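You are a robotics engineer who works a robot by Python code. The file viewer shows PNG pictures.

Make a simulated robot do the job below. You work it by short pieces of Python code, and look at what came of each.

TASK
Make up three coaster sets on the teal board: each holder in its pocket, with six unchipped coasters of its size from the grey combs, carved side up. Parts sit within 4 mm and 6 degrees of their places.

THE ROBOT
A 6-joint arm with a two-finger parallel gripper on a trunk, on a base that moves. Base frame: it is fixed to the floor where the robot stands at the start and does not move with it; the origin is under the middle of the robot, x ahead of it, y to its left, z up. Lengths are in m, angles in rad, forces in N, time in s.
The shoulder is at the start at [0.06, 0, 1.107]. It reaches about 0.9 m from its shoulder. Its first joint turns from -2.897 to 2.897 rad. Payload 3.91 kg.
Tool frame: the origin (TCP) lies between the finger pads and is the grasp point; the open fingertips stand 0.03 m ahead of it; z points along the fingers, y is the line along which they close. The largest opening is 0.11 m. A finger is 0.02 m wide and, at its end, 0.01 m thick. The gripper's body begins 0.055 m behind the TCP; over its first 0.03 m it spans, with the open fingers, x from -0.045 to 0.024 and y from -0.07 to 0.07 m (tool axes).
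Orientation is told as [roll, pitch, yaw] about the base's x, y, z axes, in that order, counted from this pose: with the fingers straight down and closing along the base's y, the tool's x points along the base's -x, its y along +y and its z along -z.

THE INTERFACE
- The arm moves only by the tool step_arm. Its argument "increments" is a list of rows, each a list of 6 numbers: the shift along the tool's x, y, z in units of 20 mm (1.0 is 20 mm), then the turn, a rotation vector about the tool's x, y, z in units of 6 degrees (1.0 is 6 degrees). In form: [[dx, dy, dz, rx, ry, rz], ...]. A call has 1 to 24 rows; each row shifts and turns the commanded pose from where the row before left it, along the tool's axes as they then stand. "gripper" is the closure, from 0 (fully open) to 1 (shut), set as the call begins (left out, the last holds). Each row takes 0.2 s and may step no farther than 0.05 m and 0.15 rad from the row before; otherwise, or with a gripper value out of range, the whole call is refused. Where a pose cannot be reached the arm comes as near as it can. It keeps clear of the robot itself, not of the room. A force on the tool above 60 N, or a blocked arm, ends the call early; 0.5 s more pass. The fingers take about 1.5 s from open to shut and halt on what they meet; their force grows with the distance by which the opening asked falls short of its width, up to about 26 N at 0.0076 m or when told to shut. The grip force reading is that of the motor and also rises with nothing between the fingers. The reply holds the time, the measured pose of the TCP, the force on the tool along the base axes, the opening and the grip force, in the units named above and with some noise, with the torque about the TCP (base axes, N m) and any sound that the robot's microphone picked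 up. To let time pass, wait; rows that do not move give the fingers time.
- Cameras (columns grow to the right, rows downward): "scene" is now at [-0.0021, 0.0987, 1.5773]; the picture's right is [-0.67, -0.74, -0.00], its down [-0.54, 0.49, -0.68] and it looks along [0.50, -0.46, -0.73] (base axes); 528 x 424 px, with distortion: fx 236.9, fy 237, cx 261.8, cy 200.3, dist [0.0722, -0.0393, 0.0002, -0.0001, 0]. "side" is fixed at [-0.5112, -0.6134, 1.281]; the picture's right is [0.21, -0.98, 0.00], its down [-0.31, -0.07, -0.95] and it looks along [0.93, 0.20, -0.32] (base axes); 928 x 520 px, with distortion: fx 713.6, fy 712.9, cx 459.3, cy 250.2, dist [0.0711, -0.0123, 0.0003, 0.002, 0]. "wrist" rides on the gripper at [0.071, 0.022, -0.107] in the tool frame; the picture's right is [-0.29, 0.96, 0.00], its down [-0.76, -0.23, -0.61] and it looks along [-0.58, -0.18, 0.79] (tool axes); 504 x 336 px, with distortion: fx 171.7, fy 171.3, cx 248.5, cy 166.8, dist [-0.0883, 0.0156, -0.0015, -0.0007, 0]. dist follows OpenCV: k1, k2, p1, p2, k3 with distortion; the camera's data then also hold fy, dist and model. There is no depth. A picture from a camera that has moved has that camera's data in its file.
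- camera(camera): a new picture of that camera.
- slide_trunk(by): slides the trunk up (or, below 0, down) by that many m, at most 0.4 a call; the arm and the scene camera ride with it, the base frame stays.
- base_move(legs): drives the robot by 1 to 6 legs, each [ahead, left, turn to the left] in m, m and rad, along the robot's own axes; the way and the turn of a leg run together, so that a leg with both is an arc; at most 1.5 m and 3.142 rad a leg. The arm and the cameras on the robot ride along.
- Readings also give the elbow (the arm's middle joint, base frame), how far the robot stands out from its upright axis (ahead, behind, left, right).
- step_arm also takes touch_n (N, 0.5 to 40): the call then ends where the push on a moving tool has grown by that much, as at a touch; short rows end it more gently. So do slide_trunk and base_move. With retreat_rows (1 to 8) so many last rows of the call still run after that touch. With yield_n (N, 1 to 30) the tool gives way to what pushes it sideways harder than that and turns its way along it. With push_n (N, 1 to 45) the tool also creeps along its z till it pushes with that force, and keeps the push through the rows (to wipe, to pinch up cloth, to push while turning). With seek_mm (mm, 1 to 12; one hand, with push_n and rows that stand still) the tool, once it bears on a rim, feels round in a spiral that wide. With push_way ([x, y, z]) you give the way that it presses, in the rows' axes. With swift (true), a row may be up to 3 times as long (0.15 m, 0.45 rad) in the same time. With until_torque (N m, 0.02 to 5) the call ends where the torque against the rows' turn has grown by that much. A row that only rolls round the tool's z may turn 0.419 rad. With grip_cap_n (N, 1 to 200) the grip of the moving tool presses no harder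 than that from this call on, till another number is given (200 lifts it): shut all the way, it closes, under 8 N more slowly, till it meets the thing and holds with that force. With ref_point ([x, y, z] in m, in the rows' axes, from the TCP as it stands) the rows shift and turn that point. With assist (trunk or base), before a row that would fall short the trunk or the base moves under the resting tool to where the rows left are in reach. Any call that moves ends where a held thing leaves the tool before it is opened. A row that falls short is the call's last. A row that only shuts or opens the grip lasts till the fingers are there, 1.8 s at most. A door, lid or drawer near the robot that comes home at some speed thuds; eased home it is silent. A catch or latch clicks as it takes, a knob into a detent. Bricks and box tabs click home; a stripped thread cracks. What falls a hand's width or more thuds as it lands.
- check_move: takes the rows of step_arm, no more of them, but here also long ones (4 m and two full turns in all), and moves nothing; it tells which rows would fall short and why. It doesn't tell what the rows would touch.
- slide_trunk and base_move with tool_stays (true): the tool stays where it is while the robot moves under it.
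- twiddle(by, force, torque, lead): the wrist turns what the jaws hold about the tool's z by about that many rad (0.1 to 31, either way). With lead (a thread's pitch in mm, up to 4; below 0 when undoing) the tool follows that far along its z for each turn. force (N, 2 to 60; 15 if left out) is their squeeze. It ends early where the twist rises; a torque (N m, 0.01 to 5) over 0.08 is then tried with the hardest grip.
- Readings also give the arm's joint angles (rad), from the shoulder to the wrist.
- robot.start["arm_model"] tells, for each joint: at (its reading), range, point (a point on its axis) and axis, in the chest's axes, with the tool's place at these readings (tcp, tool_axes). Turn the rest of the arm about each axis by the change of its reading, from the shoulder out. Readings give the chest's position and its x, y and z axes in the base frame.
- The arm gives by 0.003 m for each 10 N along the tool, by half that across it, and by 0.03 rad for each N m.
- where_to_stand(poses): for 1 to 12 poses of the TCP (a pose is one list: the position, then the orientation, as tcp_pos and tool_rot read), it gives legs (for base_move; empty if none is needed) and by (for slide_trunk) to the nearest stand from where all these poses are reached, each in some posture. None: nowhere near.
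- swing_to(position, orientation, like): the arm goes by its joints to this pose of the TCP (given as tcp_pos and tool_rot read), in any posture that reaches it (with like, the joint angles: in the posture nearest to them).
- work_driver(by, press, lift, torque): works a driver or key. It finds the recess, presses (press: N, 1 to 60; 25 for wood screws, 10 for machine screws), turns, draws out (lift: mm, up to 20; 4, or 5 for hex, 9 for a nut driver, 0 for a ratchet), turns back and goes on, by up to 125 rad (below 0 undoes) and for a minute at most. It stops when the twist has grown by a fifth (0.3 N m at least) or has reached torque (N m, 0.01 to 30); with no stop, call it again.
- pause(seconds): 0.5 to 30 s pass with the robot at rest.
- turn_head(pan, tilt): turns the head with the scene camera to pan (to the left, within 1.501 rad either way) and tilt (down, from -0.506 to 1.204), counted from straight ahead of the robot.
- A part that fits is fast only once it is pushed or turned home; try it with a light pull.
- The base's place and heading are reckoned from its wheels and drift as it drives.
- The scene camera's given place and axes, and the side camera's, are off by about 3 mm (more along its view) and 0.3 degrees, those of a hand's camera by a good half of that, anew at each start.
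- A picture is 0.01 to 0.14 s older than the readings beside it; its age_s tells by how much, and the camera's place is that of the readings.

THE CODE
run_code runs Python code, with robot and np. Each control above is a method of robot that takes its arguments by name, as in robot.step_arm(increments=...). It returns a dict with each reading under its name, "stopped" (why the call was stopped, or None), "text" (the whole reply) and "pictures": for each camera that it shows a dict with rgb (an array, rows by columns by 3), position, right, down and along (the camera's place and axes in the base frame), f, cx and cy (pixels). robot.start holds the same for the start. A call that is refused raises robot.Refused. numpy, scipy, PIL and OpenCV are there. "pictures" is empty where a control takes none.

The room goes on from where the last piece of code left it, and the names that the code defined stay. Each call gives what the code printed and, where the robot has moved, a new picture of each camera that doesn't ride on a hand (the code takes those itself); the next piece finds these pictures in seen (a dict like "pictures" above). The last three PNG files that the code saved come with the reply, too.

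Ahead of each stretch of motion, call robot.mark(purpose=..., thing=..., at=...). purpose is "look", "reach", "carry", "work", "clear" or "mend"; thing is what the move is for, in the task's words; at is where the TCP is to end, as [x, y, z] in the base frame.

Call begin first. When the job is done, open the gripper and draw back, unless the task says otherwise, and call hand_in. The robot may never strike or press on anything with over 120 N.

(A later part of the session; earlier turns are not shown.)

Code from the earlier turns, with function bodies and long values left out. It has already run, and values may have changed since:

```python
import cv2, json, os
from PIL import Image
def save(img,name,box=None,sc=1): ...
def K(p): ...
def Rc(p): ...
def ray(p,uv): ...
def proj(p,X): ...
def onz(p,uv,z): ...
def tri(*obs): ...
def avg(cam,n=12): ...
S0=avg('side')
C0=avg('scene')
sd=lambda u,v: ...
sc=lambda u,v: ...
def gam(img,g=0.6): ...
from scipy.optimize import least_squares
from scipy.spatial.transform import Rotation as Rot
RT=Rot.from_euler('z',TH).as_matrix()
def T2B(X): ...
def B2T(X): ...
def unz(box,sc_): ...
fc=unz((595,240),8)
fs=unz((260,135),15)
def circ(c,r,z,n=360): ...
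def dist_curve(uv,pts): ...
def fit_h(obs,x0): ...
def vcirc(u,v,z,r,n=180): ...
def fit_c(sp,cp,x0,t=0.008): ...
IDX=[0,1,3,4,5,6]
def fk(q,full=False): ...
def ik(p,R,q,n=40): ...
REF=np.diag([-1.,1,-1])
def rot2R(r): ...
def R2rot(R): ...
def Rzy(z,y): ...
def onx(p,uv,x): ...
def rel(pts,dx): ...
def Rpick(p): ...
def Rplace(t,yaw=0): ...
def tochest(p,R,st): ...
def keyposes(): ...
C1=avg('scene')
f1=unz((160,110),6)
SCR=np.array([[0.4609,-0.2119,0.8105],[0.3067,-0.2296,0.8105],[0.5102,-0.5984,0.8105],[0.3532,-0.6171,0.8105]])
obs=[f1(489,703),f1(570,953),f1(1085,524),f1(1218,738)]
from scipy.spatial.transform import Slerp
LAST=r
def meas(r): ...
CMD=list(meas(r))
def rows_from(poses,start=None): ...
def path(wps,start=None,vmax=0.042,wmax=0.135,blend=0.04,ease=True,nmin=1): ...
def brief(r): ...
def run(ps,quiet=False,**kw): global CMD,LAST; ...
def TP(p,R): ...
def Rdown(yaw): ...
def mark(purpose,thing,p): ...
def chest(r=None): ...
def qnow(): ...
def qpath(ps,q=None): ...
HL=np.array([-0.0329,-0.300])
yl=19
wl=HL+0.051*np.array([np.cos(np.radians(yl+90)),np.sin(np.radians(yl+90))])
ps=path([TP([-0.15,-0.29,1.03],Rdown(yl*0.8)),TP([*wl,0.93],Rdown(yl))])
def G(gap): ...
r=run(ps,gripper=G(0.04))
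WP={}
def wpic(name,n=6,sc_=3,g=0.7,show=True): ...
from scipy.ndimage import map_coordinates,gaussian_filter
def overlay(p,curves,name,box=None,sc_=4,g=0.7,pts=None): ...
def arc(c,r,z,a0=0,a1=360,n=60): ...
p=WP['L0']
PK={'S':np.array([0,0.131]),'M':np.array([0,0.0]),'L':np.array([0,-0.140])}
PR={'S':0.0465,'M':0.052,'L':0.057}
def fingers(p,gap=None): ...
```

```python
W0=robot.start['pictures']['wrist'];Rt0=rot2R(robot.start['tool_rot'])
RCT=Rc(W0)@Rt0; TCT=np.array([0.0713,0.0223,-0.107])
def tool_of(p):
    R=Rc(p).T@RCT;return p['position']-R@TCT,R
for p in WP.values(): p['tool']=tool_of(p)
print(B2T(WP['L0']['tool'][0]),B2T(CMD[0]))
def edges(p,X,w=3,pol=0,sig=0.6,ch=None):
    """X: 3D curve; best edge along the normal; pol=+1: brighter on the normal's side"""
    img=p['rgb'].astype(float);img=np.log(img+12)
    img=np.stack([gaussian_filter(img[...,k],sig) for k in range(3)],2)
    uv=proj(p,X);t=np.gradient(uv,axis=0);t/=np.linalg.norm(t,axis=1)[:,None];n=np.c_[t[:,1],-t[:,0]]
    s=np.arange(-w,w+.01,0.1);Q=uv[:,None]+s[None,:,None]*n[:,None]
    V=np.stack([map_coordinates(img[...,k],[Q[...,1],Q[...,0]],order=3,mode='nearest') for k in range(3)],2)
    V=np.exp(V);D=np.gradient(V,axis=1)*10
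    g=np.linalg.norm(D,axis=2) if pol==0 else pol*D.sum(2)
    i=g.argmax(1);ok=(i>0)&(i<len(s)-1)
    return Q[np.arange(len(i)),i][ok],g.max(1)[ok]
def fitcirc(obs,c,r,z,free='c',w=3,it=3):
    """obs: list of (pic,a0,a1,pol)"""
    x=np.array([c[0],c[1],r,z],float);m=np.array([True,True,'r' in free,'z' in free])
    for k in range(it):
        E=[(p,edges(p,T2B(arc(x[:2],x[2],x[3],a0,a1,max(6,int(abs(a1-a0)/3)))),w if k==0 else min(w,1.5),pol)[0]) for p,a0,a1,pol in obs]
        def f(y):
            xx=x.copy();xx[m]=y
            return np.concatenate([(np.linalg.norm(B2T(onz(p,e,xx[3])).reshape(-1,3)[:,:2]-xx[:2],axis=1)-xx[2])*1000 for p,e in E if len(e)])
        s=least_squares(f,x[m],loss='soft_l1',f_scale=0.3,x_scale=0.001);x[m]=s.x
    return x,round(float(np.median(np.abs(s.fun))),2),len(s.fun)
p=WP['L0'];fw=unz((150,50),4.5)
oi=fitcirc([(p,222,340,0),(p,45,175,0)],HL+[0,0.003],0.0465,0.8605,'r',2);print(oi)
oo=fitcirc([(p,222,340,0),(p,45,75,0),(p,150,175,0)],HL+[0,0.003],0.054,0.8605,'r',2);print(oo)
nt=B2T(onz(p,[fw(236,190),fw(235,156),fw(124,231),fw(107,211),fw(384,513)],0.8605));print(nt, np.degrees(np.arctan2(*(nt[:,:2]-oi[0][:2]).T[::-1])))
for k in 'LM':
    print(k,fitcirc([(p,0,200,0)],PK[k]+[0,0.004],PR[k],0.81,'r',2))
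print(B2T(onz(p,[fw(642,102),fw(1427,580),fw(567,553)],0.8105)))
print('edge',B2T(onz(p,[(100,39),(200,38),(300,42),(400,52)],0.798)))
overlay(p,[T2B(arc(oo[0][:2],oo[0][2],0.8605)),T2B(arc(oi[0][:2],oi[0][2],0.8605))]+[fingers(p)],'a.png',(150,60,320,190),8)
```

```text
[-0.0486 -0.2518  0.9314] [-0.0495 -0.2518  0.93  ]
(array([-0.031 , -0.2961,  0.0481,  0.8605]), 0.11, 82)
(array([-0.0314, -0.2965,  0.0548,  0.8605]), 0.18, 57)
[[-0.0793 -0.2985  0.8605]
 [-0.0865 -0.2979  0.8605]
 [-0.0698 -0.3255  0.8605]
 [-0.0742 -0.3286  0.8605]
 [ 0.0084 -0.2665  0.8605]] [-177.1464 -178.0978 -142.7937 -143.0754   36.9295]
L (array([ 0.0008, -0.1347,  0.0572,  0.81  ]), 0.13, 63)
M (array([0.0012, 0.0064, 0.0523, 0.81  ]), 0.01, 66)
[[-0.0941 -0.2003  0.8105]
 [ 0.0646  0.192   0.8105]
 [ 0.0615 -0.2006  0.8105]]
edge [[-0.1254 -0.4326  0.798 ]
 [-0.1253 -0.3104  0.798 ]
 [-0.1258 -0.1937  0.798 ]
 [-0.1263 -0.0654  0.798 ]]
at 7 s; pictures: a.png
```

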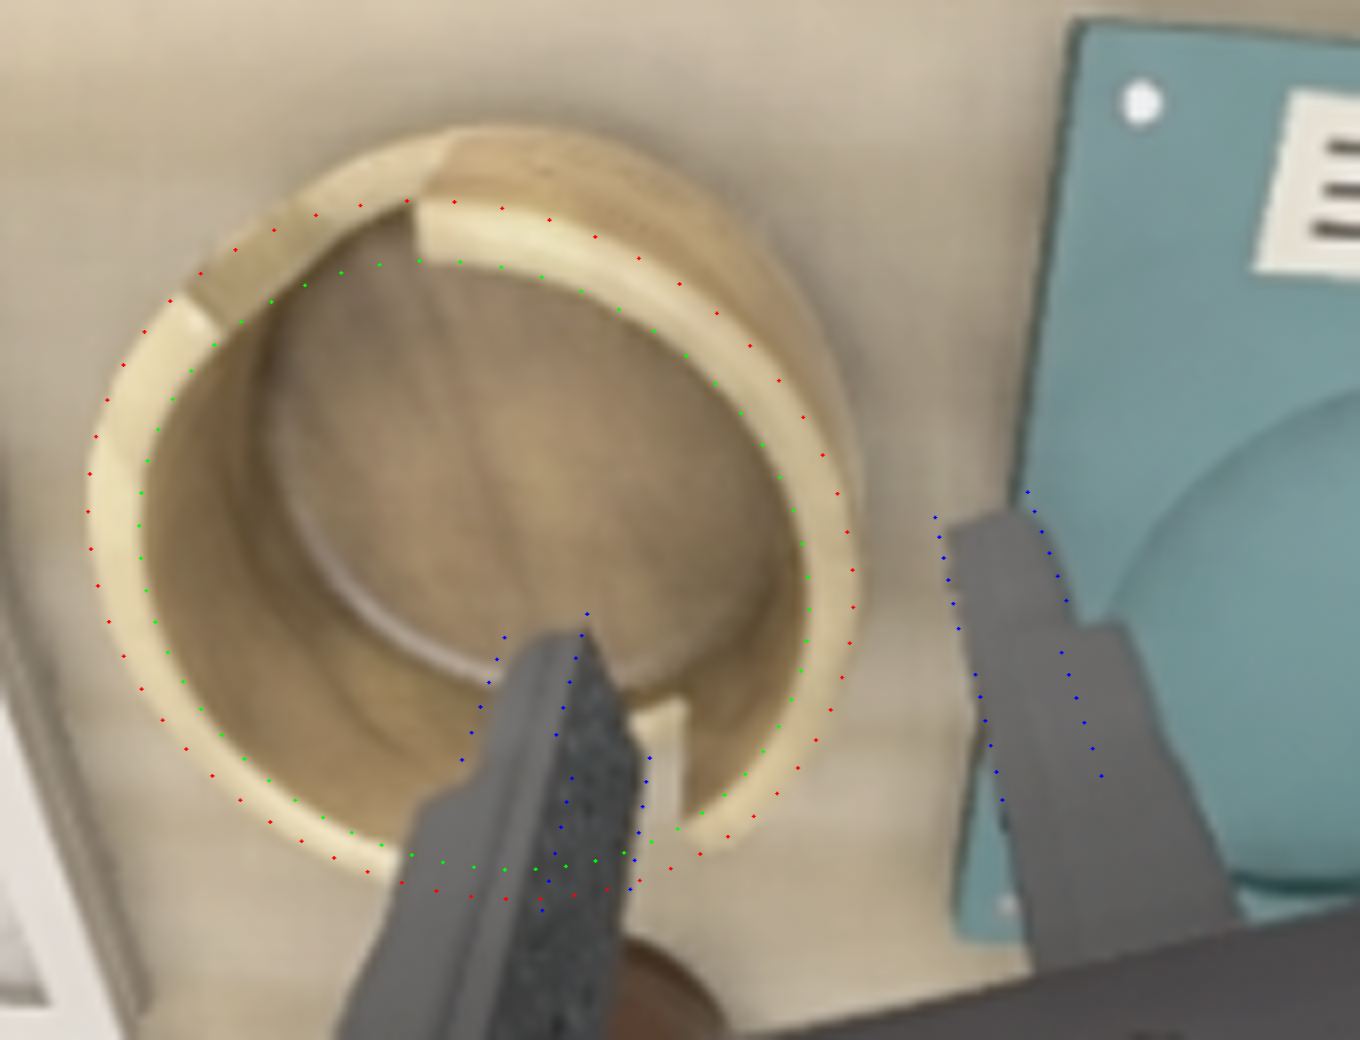

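```python
HL=np.array([-0.0312,-0.2963]);yl=19.7
wl=HL+0.0515*np.array([np.cos(np.radians(yl+90)),np.sin(np.radians(yl+90))])
mark('reach','large holder',T2B([*wl,0.858]))
r=run(path([TP([wl[0]-0.0005,wl[1],0.857],Rdown(yl))],vmax=0.03))
r=run([tuple(CMD)],gripper=1.0)
p=wpic('L1',show=False);print(B2T(p['tool'][0]))
oi=fitcirc([(p,222,340,0),(p,130,175,0)],HL,0.048,0.8605,'r',2);print(oi)
overlay(p,[T2B(arc(HL,0.055,0.8605)),T2B(arc(HL,0.048,0.8605))]+[T2B(arc([0.0008,-0.1347],0.0572,0.81)),fingers(p)],'a.png',(80,30,504,230),3.6)
```

```text
t 8.2 stop None T [-0.0493 -0.2484  0.8564] err mm [-0.3 -0.6 -0.6] deg [0.09 0.09 0.06] F [-0.7, -0.4, -0.9] gap 0.0396 0.2 q [0.85, 0.878, 0.0, 1.703, -0.003, 0.562, -1.314] {}
  >> ["joints allow a turn about the tool's z of: [4.189, -1.571]"]
t 9.2 stop None T [-0.0493 -0.2482  0.8563] err mm [-0.3 -0.4 -0.7] deg [0.2  0.13 0.06] F [0.0, 0.1, -0.7] gap 0.0068 26.0 q [0.85, 0.878, 0.0, 1.702, -0.002, 0.565, -1.314] {}
  >> ['mean force: [-0.05, -0.14, 0.06]', "joints allow a turn about the tool's z of: [4.189, -1.571]"]
[-0.0493 -0.2482  0.8563]
(array([-0.0307, -0.2961,  0.048 ,  0.8605]), 0.1, 49)
at 9 s; pictures: scene, side, a.png
```

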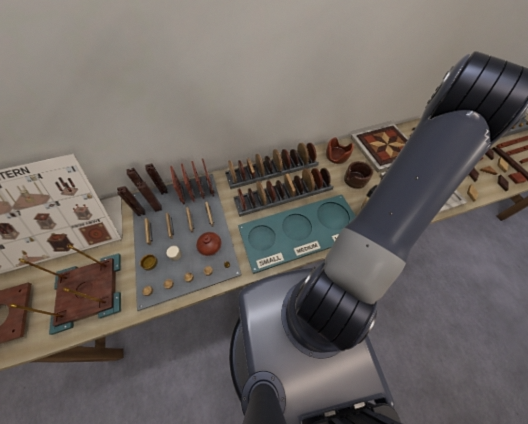

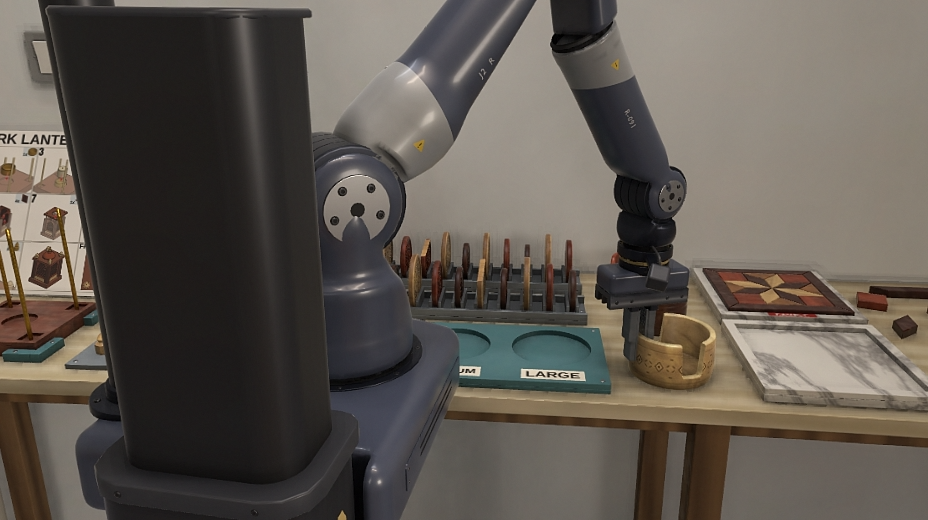

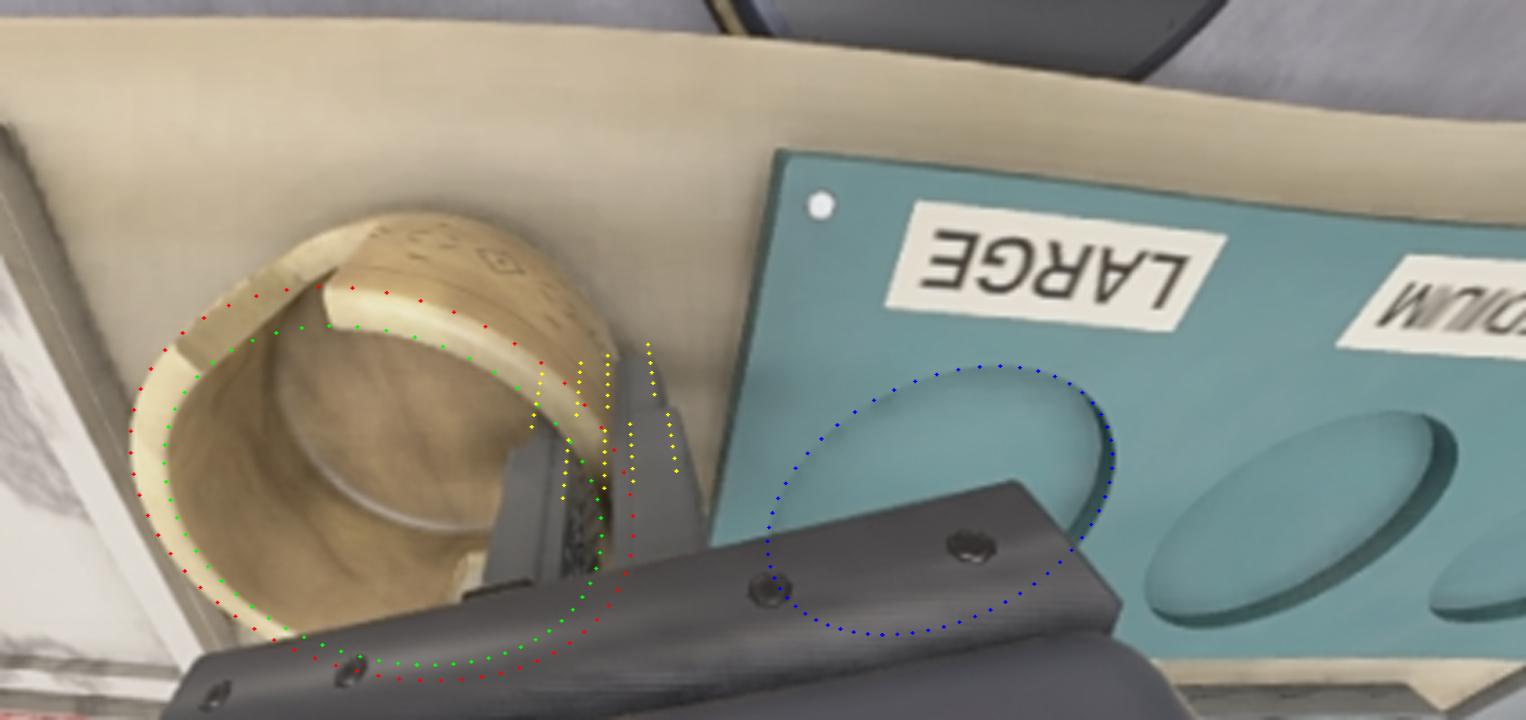

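```python
PK={'S':np.array([0.0012,0.1368]),'M':np.array([0.0012,0.0062]),'L':np.array([0.0008,-0.1347])}
pt,Rt=p['tool']
inh=Rt.T@(T2B([-0.0308,-0.2961,0.798])-pt);print(inh)
def hold_pose(c,zb,R,inh): 
    Rb=RT@R;return (T2B([c[0],c[1],zb])-Rb@inh,Rb)
w1=hold_pose(HL,0.835,Rdown(yl),inh);w2=hold_pose(PK['L'],0.835,Rdown(0),inh);w3=hold_pose(PK['L'],0.816,Rdown(0),inh)
mark('carry','large holder',hold_pose(PK['L'],0.803,Rdown(0),inh)[0])
r=run(path([w1,w2,w3],vmax=0.03,blend=0.02))
p=wpic('L2',show=False);print(B2T(p['tool'][0]))
cb=B2T(p['tool'][0]+p['tool'][1]@inh);print(cb)
oi=fitcirc([(p,202,320,0),(p,110,155,0)],cb[:2],0.048,cb[2]+0.0625,'z',2);print(oi)
print(B2T(onz(p,[proj(p,T2B([-0.0941,-0.2003,0.8105]))],0.8105)))
overlay(p,[T2B(arc(cb,0.055,cb[2]+0.0625)),T2B(arc(cb,0.048,cb[2]+0.0625))]+[T2B(arc(PK[k],PR[k],0.81)) for k in 'LMS']+[T2B([[-0.0941,-0.2003,0.8105]])],'a.png',(80,30,504,230),3.6)
```

```text
[-0.0013 -0.0515  0.0581]
t 12.0 stop None T [-0.0014 -0.0836  0.8753] err mm [-0.9 -0.4  1.2] deg [-0.06  0.23 -0.12] F [-0.2, 0.1, -2.0] gap 0.0068 26.1 q [0.44, 0.728, 0.0, 1.981, -0.007, 0.436, -0.553] {}
  >> ["joints allow a turn about the tool's z of: [3.491, -2.443]"]
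[-0.0014 -0.0836  0.8753]
[-0.0004 -0.1351  0.8173]
(array([-0.0006, -0.1358,  0.048 ,  0.8792]), 0.07, 49)
[-0.0941 -0.2003  0.8105]
at 12 s; pictures: scene, side, a.png
```

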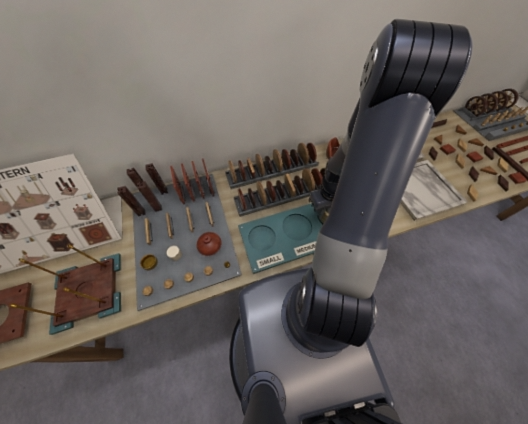

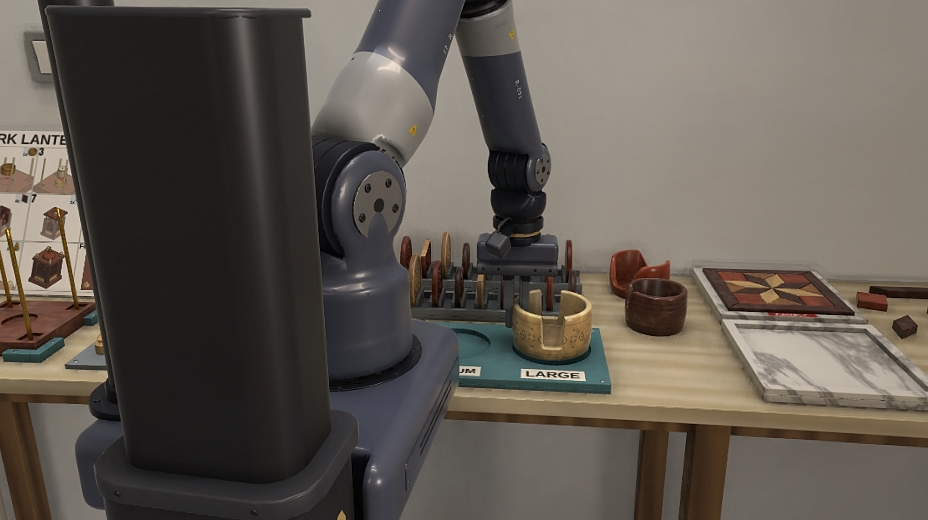

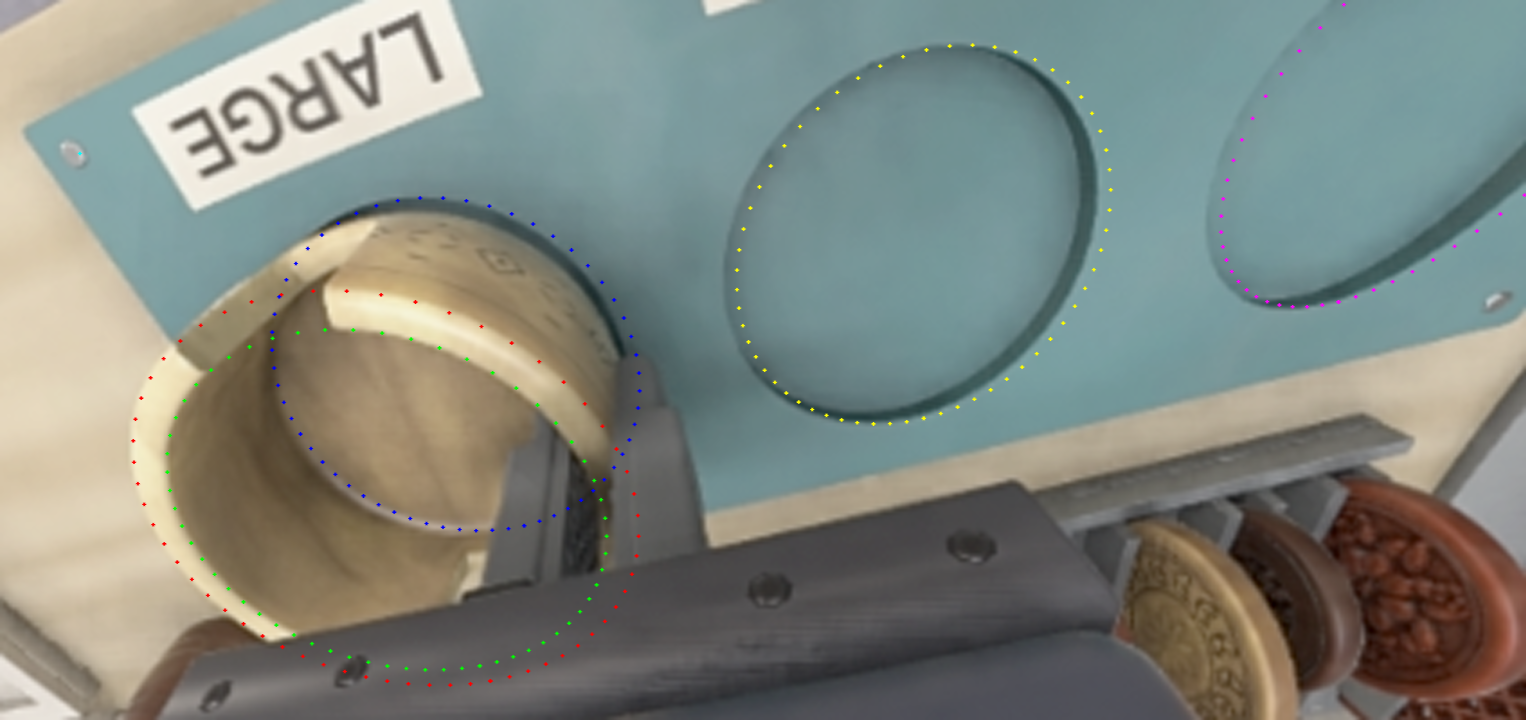

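```python
p=WP['L2']
print('M',fitcirc([(p,-10,150,0)],PK['M']+[0,-0.003],0.0523,0.81,'r',2.5))
print('M all',fitcirc([(p,-10,150,0),(p,230,330,0)],PK['M']+[0,-0.003],0.0523,0.81,'r',2.0))
print('L',fitcirc([(p,100,195,0)],PK['L']+[0,-0.002],0.0572,0.81,'',2.0))
fw=unz((80,30),3.6)
sFR={'L0':unz((150,60),8)(1140,102),'L1':fw(821,205),'L2':fw(74,153)}
for k in sFR: print(k,B2T(onz(WP[k],sFR[k],0.8105)))
X,e=tri(*[(WP[k],sFR[k]) for k in sFR]);print(B2T(X),e)
X,e=tri((WP['L0'],unz((150,50),4.5)(1427,580)),(WP['L2'],fw(1497,301)));print(B2T(X),e)
print(fitcirc([(WP['L0'],0,200,0),(WP['L1'],20,200,0),(WP['L2'],-10,150,0)],PK['M'],0.0523,0.81,'rz',3))
for k in ('L0','L1'):print(k,fitcirc([(WP[k],20,200,0)],PK['M'],0.0523,0.81,'r',3))
```

```text
M (array([0.    , 0.0026, 0.0519, 0.81  ]), 0.08, 53)
M all (array([-0.    ,  0.0025,  0.052 ,  0.81  ]), 0.11, 86)
L (array([-0.0002, -0.1377,  0.0572,  0.81  ]), 0.07, 29)
L0 [-0.094  -0.2006  0.8105]
L1 [-0.094  -0.1997  0.8105]
L2 [-0.0946 -0.2017  0.8105]
[-0.0943 -0.2005  0.8121] [array([ 0.3, -0.1]), array([-0.4, -0. ]), array([-0. ,  0.1])]
[0.0572 0.1763 0.8181] [array([ 0.1, -0.5]), array([0.1, 0.9])]
(array([-0.002 ,  0.0009,  0.051 ,  0.8144]), 0.3, 172)
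L0 (array([0.0011, 0.0064, 0.0522, 0.81  ]), 0.04, 60)
L1 (array([0.0011, 0.008 , 0.0524, 0.81  ]), 0.07, 60)
at 12 s; pictures: none, as the robot has not moved
```

```python
CAL=np.zeros(6)
def corr(p,cal=None,dv=np.zeros(6)):
    cal=CAL if cal is None else cal
    pt,R=p['tool'];R=Rot.from_rotvec(dv[3:]).as_matrix()@R;pt=pt+dv[:3]
    M=RCT@Rot.from_rotvec(cal[3:]).as_matrix().T@R.T
    q=dict(p);q['position']=pt+R@(TCT+cal[:3]);q['right'],q['down'],q['along']=M;return q
OBS=[]  # (view, feature, kind, pixels)
def add_circ(view,name,c,r,z,arcs,w=2):
    p=WP[view]
    x,_,_=fitcirc([(p,a,b,0) for a,b in arcs],c,r,z,'',w)
    e=np.concatenate([edges(p,T2B(arc(x[:2],r,z,a,b,max(6,int(abs(b-a)/4)))),1.2)[0] for a,b in arcs])
    OBS.append((view,name,'c',e));return x
print(add_circ('L0','L',PK['L'],0.0572,0.81,[(10,200)]),add_circ('L0','M',PK['M'],0.0523,0.81,[(0,200)]))
print(add_circ('L1','L',PK['L'],0.0572,0.81,[(75,200)]),add_circ('L1','M',PK['M']+[0,.002],0.0523,0.81,[(10,200)]))
print(add_circ('L2','L',[0,-0.1377],0.0572,0.81,[(100,195)]),add_circ('L2','M',[0,0.0025],0.052,0.81,[(-10,150),(230,330)]))
print(add_circ('L0','S',PK['S']+[0,.002],0.047,0.81,[(-10,60),(150,190)]),add_circ('L2','S',[0,0.134],0.047,0.81,[(-40,60)]))
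print(add_circ('L0','hL',HL,0.048,0.8605,[(222,340),(45,175)]),add_circ('L1','hL',HL,0.048,0.8605,[(222,330),(130,175)]))
for k in sFR: OBS.append((k,'sFR','p',np.array(sFR[k])))
OBS.append(('L0','sBL','p',np.array(unz((150,50),4.5)(1427,580))));OBS.append(('L2','sBL','p',np.array(fw(1497,301))))
FEAT={'L':[0,-0.136,0.057],'M':[0,0.003,0.052],'S':[0,0.134,0.047],'hL':[-0.031,-0.296,0.048,0.8605],'sFR':[-0.094,-0.2],'sBL':[0.06,0.19]}
def BA(views=None,sv=(0.0004,0.001),verbose=True):
    ob=[o for o in OBS if views is None or o[0] in views]
    vs=sorted({o[0] for o in ob});fs_=sorted({o[1] for o in ob})
    x0=np.concatenate([CAL,[0.812]]+[FEAT[k] for k in fs_]+[np.zeros(6*len(vs))])
    def un(x):
        i=7;F={}
        for k in fs_: F[k]=x[i:i+len(FEAT[k])];i+=len(FEAT[k])
        return x[:6],x[6],F,dict(zip(vs,x[i:].reshape(-1,6)))
    def f(x):
        cal,zb,F,D=un(x);P={v:corr(WP[v],cal,D[v]) for v in vs};r=[cal[:3]/0.0017,cal[3:]/0.003]
        for v in vs:r+=[D[v][:3]/sv[0],D[v][3:]/sv[1]]
        for v,k,kind,e in ob:
            a=F[k];p=P[v]
            if kind=='p': r.append((proj(p,T2B([a[0],a[1],a[2] if len(a)>2 else zb+0.0003]))-e)/0.35)
            else:
                z=a[3] if len(a)>3 else zb;X=B2T(onz(p,e,z));d=X[:,:2]-a[:2];d/=np.linalg.norm(d,axis=1)[:,None]
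                Y=T2B(np.c_[a[:2]+d*a[2],np.full(len(d),z)]);u0=proj(p,Y);u1=proj(p,Y+np.c_[-d[:,1],d[:,0],0*d[:,0]]@RT.T*1e-4);t=u1-u0;t/=np.linalg.norm(t,axis=1)[:,None]
                res=(e-u0)[:,0]*t[:,1]-(e-u0)[:,1]*t[:,0];r.append(np.tanh(res/0.6)*0.6/0.5)
        return np.concatenate(r)
    s=least_squares(f,x0,x_scale=0.001,diff_step=None);cal,zb,F,D=un(s.x)
    if verbose:
        print('cost',s.cost,len(s.fun),'cal',cal[:3]*1000,np.degrees(cal[3:]),'zb',zb)
        for k in F:print(' ',k,F[k])
        for v in D:print(' ',v,D[v][:3]*1000,np.degrees(D[v][3:]))
    return cal,zb,F,D
res=BA()
```

```text
[ 0.0008 -0.1346  0.0572  0.81  ] [0.0012 0.0063 0.0523 0.81  ]
[ 0.0007 -0.1337  0.0572  0.81  ] [0.001  0.0082 0.0523 0.81  ]
[-0.0002 -0.1377  0.0572  0.81  ] [-0.      0.0025  0.052   0.81  ]
[0.0016 0.1378 0.047  0.81  ] [0.0003 0.1325 0.047  0.81  ]
[-0.031  -0.2961  0.048   0.8605] [-0.0306 -0.296   0.048   0.8605]
cost 18.41330121411274 440 cal [ 0.1011  0.1636 -0.0341] [ 0.1165  0.0636 -0.0228] zb 0.8113092911280432
  L [-0.0011 -0.1356  0.0568]
  M [-0.0009  0.0041  0.0519]
  S [-0.0008  0.1338  0.0467]
  hL [-0.0313 -0.2961  0.0481  0.8601]
  sBL [0.0609 0.1883]
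  sFR [-0.0949 -0.2004]
  L0 [-0.3648  0.2239 -0.0626] [0.0193 0.0235 0.0697]
  L1 [ 0.3315 -0.2355 -0.0423] [-0.0175 -0.0188 -0.0323]
  L2 [0.0333 0.0115 0.1049] [-0.0171  0.0014 -0.0351]
at 12 s; pictures: none, as the robot has not moved
```

```python
CAL=res[0].copy();ZB=res[1]
PK={k:res[2][k][:2].copy() for k in 'SML'};PR={'S':0.047,'M':0.052,'L':0.057}
tgt=CMD[0]+RT@np.array([-0.0003,0.0003,-0.017])
r=run(path([(tgt,CMD[1])],vmax=0.004,ease=False),touch_n=4)
print('bottom',B2T(meas(r)[0]+meas(r)[1]@inh))
```

```text
t 13.6 stop stopped in row 5: the force on the tool changed by as much as was asked; the commanded pose now lies on the row's line, as far along as the tool got T [-0.0022 -0.0813  0.8629] err mm [-1.4  1.5  5.8] deg [-0.06  0.23 -0.12] F [0.5, 0.4, -1.2] gap 0.0068 26.0 q [0.436, 0.766, 0.0, 1.981, -0.007, 0.398, -0.55] {}
  >> ["joints allow a turn about the tool's z of: [3.491, -2.443]", "stopped in row 5: the force on the tool changed by as much as was asked; the commanded pose now lies on the row's line, as far along as the tool got"]
bottom [-0.0013 -0.1329  0.8049]
at 14 s; pictures: scene, side
```

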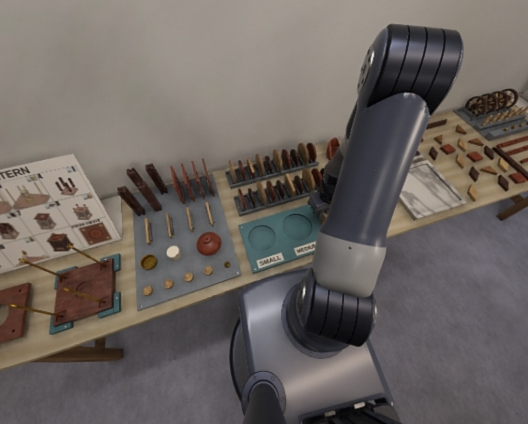

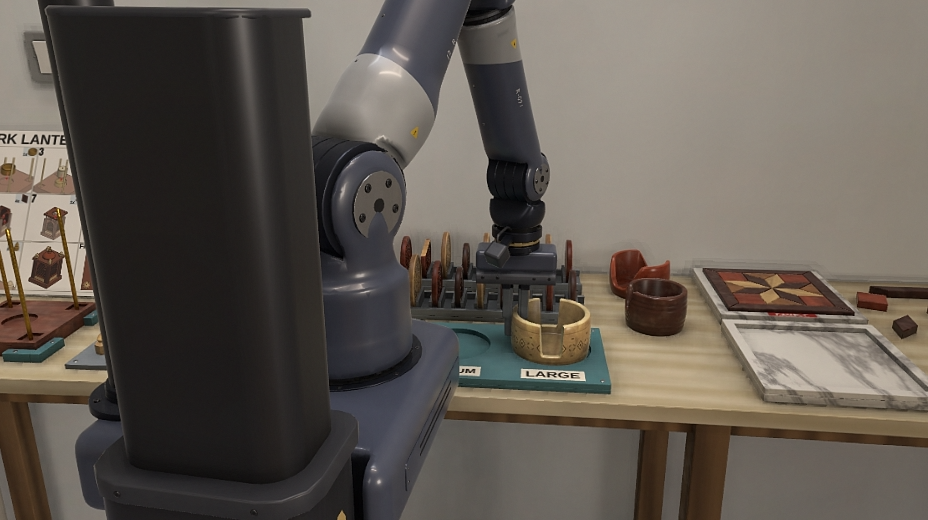

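```python
p=corr(wpic('L3',show=False));print(B2T(p['tool'][0]))
oi=fitcirc([(p,202,320,0),(p,110,155,0)],PK['L'],0.048,0.867,'z',2.5);print(oi)
print('M',fitcirc([(p,-10,150,0),(p,230,330,0)],PK['M'],0.052,ZB,'r',2.0))
overlay(p,[T2B(arc(oi[0],0.048,oi[0][3]))]+[T2B(arc(PK[k],PR[k],ZB)) for k in 'LMS']+[T2B([[-0.0949,-0.2004,ZB]])],'a.png',(80,30,404,230),4.5)
save(gam(avg('side',3)['rgb']),'b.png',(490,270,620,390),9)
```

```text
[-0.0022 -0.0813  0.8629]
(array([-0.0042, -0.1261,  0.048 ,  0.8727]), 0.19, 34)
M (array([-0.0011,  0.0052,  0.052 ,  0.8113]), 0.07, 86)
at 14 s; pictures: a.png, b.png
```

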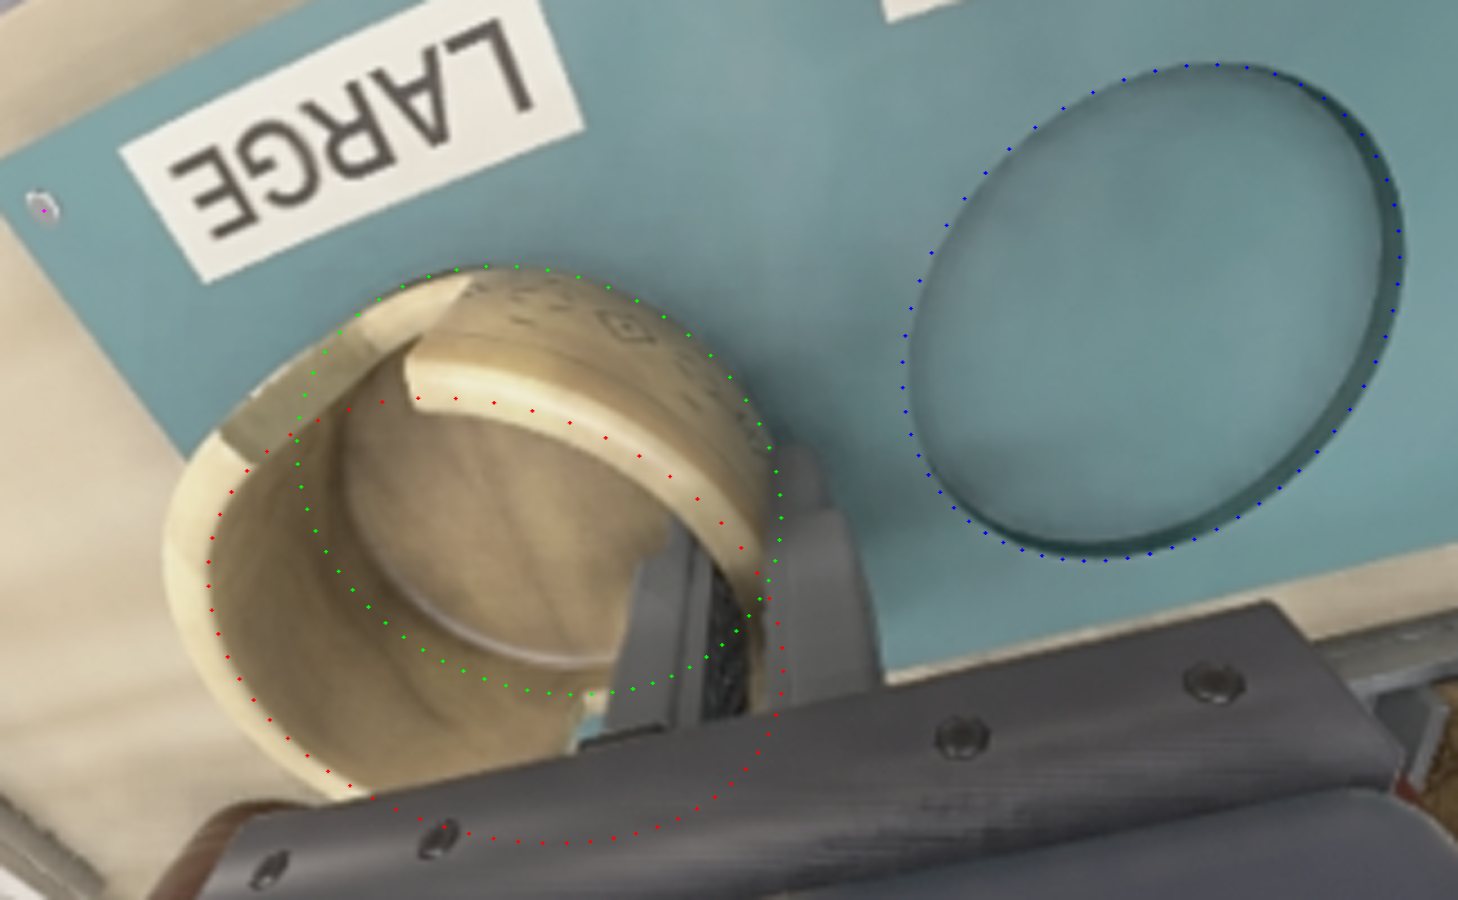

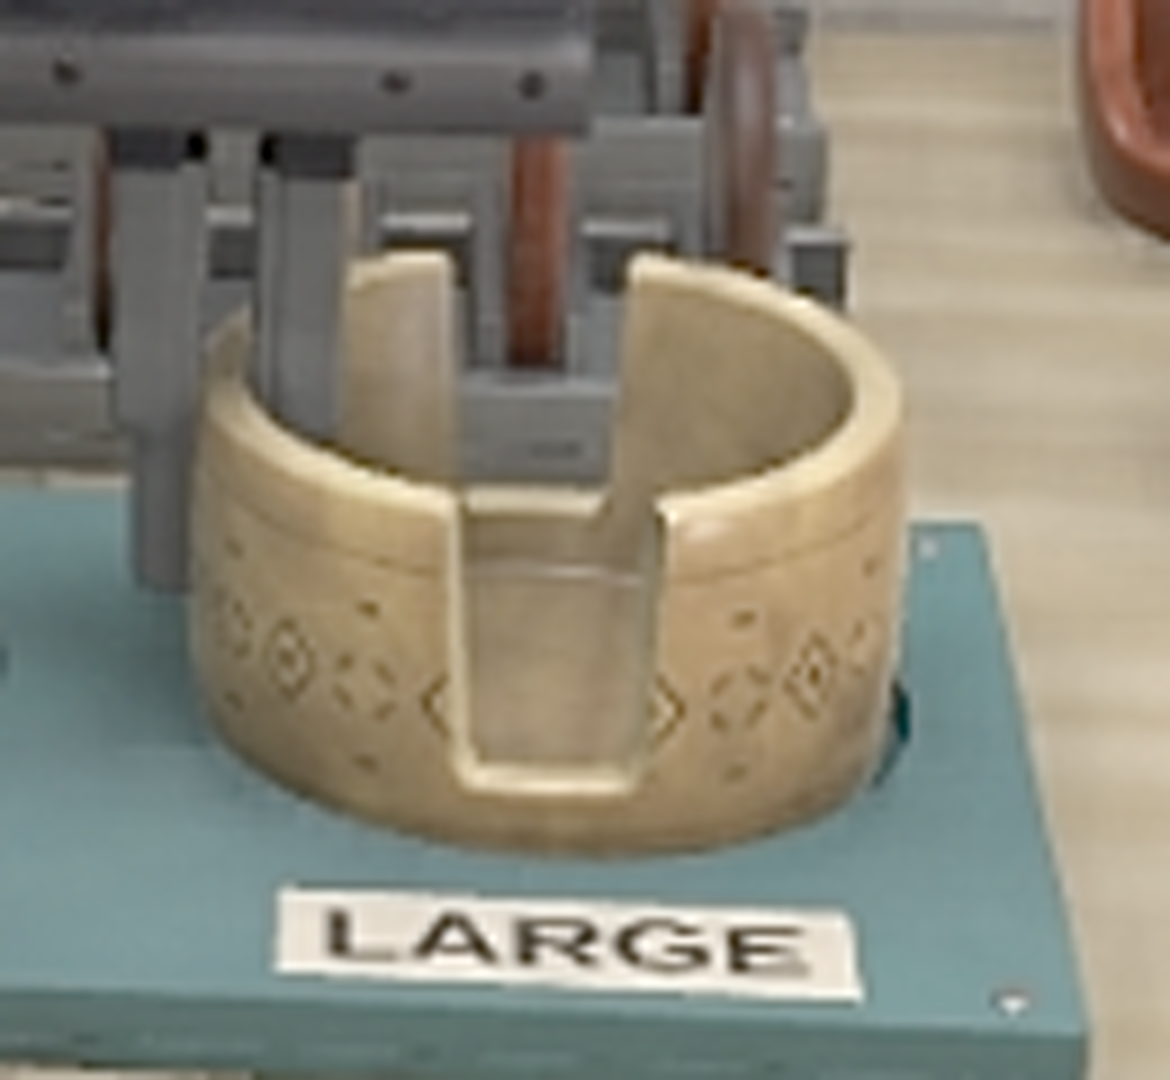

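```python
oi=fitcirc([(p,202,320,0),(p,110,155,0)],[-0.0015,-0.1335],0.048,0.8665,'z',1.2);print(oi)
Sx=avg('side',3)
print('side: pocket',fitcirc([(S0,-80,80,0),(S0,100,260,0)],[0,-0.14],0.057,0.81,'r',1.5))
print('side: holder',fitcirc([(Sx,25,60,0),(Sx,110,160,0),(Sx,200,335,0)],[0,-0.138],0.048,0.8665,'z',1.5))
```

```text
(array([-0.0021, -0.1318,  0.048 ,  0.8677]), 0.08, 49)
side: pocket (array([ 0.0033, -0.1403,  0.0576,  0.81  ]), 0.28, 105)
side: holder (array([-0.0226, -0.1354,  0.048 ,  0.8777]), 0.21, 64)
at 14 s; pictures: none, as the robot has not moved
```

```python
mark('carry','large holder',CMD[0]+RT@np.array([0.0008,-0.003,0]))
r=run([(CMD[0]+RT@np.array([0.0004,-0.0015,0]),CMD[1]),(CMD[0]+RT@np.array([0.0008,-0.003,-0.0003]),CMD[1])])
p=corr(wpic('L4',show=False))
print(fitcirc([(p,202,320,0),(p,110,155,0)],[-0.0013,-0.1348],0.048,0.8675,'z',1.2))
print('M',fitcirc([(p,-10,150,0),(p,230,330,0)],PK['M'],0.052,ZB,'r',2.0))
```

```text
t 14.3 stop None T [-0.0021 -0.0852  0.8622] err mm [-0.7 -0.8 -0.4] deg [ 0.06 -0.06 -0.  ] F [0.3, 0.8, 1.2] gap 0.0068 25.8 q [0.447, 0.77, 0.0, 1.972, -0.002, 0.403, -0.564] {}
  >> ["joints allow a turn about the tool's z of: [3.491, -2.443]"]
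(array([-0.0019, -0.1356,  0.048 ,  0.867 ]), 0.09, 49)
M (array([-0.0018,  0.0045,  0.0518,  0.8113]), 0.08, 86)
at 14 s; pictures: scene, side
```

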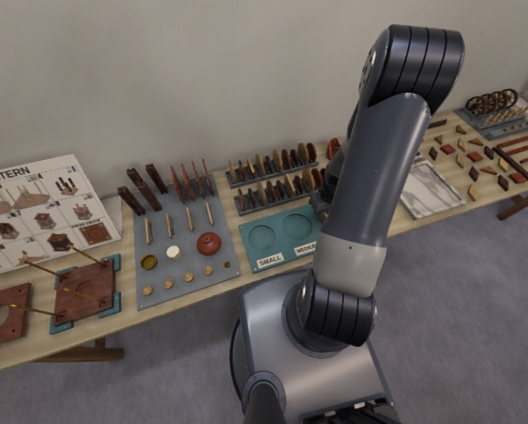

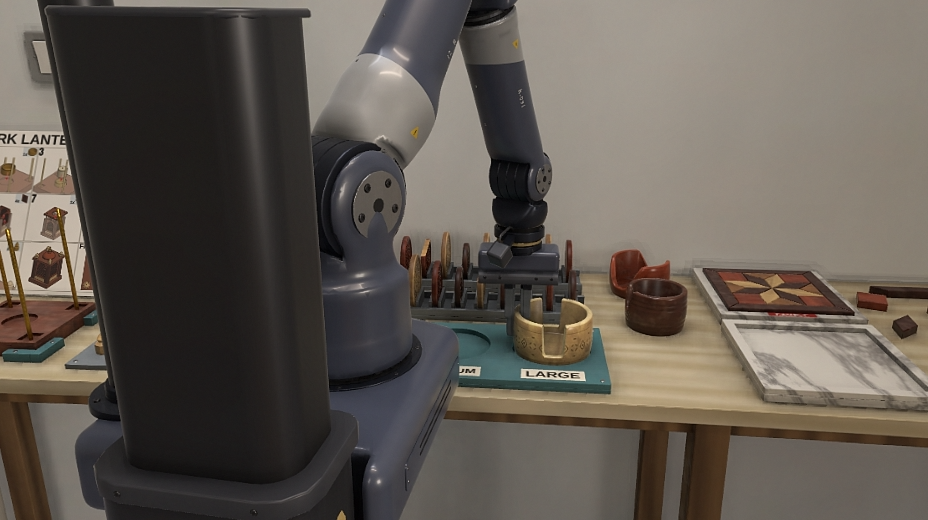

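```python
HD=np.array([0.1248,-0.3073]);HM=np.array([0.2667,-0.3015])
n=B2T(onz(S0,[fc(288,355),fc(312,420)],0.8605));print(n,np.degrees(np.arctan2(*(n[:,:2]-HD).T[::-1])))
n=B2T(onz(C0,[fs(495,335),fs(545,395),fs(530,490)],0.8605));print(n,np.degrees(np.arctan2(*(n[:,:2]-HD).T[::-1])))
n=B2T(onz(S0,[fc(148,130),fc(335,78),fc(585,165),fc(395,218)],0.86));print(n,np.degrees(np.arctan2(*(n[:,:2]-HM).T[::-1])))
HLp=np.array([-0.0019,-0.1356])
HD=HD+[0,0.004];yd=-60
mark('clear','large holder',CMD[0]+[0,0,0.07])
r=run([tuple(CMD)],gripper=G(0.022))
mark('reach','small holder',T2B([*HD,0.86]))
up=(CMD[0]+[0,0,0.085],CMD[1])
ps=path([up,TP([*HD,0.93],Rdown(yd))],blend=0.035);print(len(ps),qpath(ps)[-1])
r=run(ps,gripper=0.0)
p=corr(wpic('D0'))
```

```text
[[ 0.1384 -0.2685  0.8605]
 [ 0.1037 -0.2685  0.8605]] [ 70.7229 118.5198]
[[ 0.1514 -0.2798  0.8605]
 [ 0.1203 -0.2642  0.8605]
 [ 0.0959 -0.2214  0.8605]] [ 45.9633  95.9956 108.6141]
[[ 0.2763 -0.2561  0.86  ]
 [ 0.317  -0.3023  0.86  ]
 [ 0.2616 -0.3479  0.86  ]
 [ 0.2232 -0.3018  0.86  ]] [  78.0852   -0.9343  -96.3338 -179.5445]
t 15.1 stop None T [-0.0016 -0.0853  0.8618] err mm [-0.2 -1.  -0.8] deg [ 0.06 -0.   -0.  ] F [0.7, 0.2, -0.6] gap 0.022 0.1 q [0.445, 0.771, 0.0, 1.97, -0.003, 0.403, -0.562] {}
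  >> ['mean force: [0.11, 0.05, 0.33]', "joints allow a turn about the tool's z of: [3.491, -2.443]"]
11 [0.6533 1.0057 1.0813 0.0012 1.0537 0.2718 0.    ]
t 18.6 stop None T [ 0.1263 -0.3028  0.9294] err mm [ 1.5  0.5 -0.6] deg [0.15 0.09 0.29] F [0.1, 0.4, 0.1] gap 0.1095 0.0 q [0.649, 1.005, 0.0, 1.082, 0.0, 1.054, 0.271] {}
  >> ["joints allow a turn about the tool's z of: [2.618, -3.142]"]
at 19 s; pictures: scene, side, w_D0.png
```

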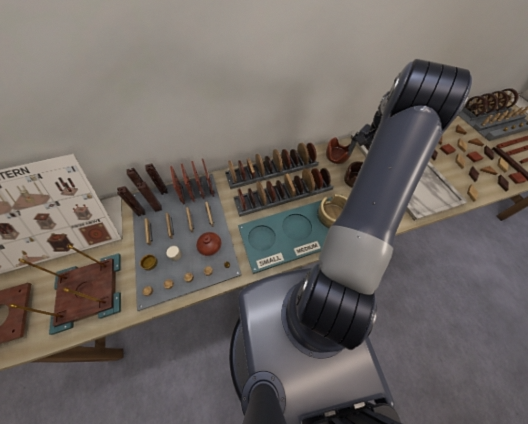

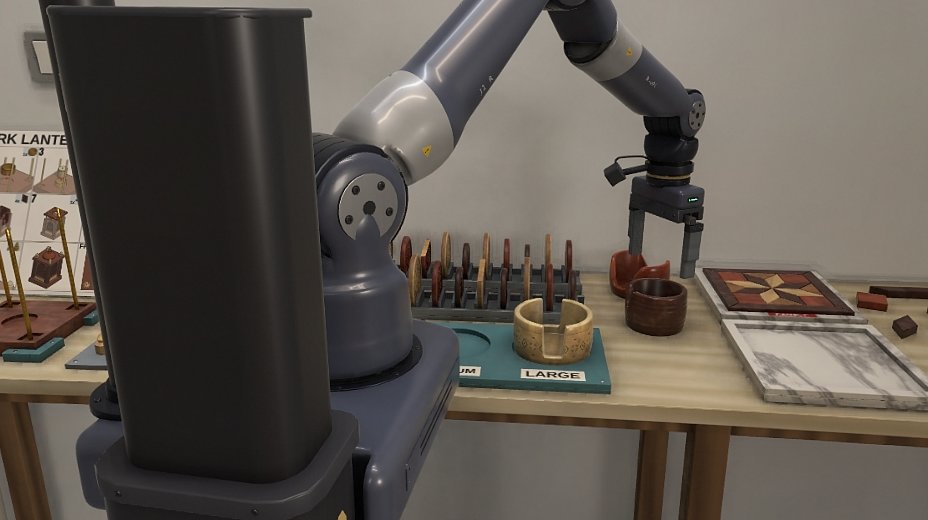

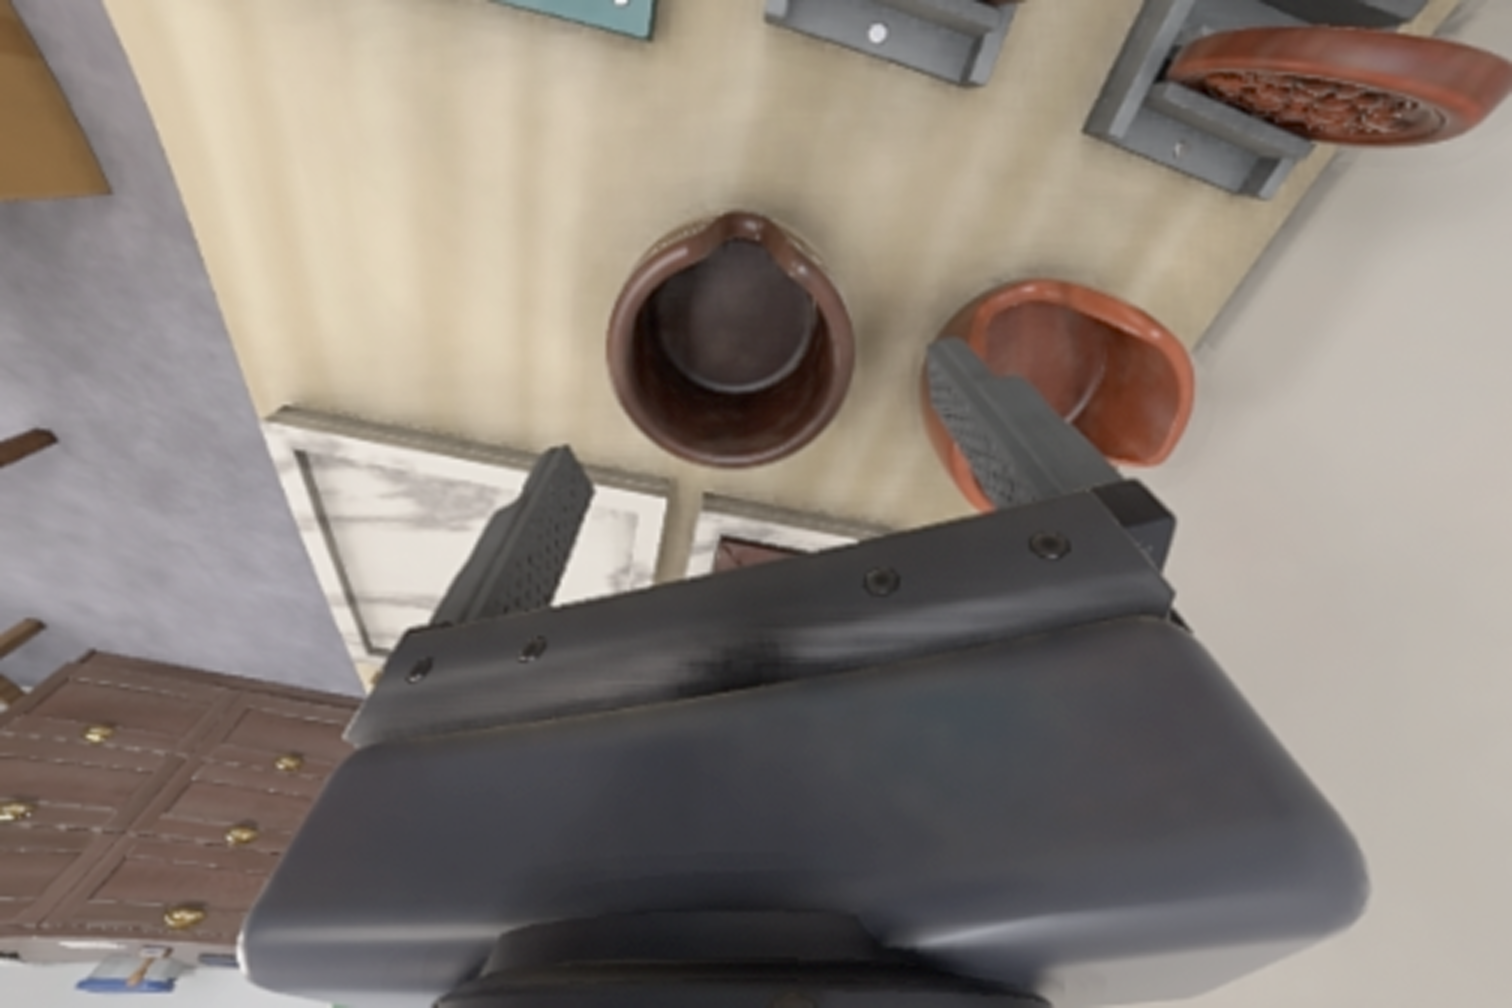

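```python
o=fitcirc([(p,150,400,0)],HD,0.045,0.858,'r',3);print(o)
o2=fitcirc([(p,135,200,0),(p,20,70,0)],o[0][:2],0.037,0.860,'r',1.5);print(o2)
overlay(p,[T2B(arc(o[0],o[0][2],0.858)),T2B(arc(o[0],0.038,0.860))],'a.png',(195,60,295,165),12,g=0.5)
overlay(p,[T2B(arc(HM+[0,0.004],0.05,0.86))],'b.png',(295,80,410,180),10,g=0.6)
```

```text
(array([ 0.1221, -0.3055,  0.0433,  0.858 ]), 0.45, 64)
(array([ 0.1208, -0.3034,  0.0379,  0.86  ]), 0.27, 36)
at 19 s; pictures: a.png, b.png
```

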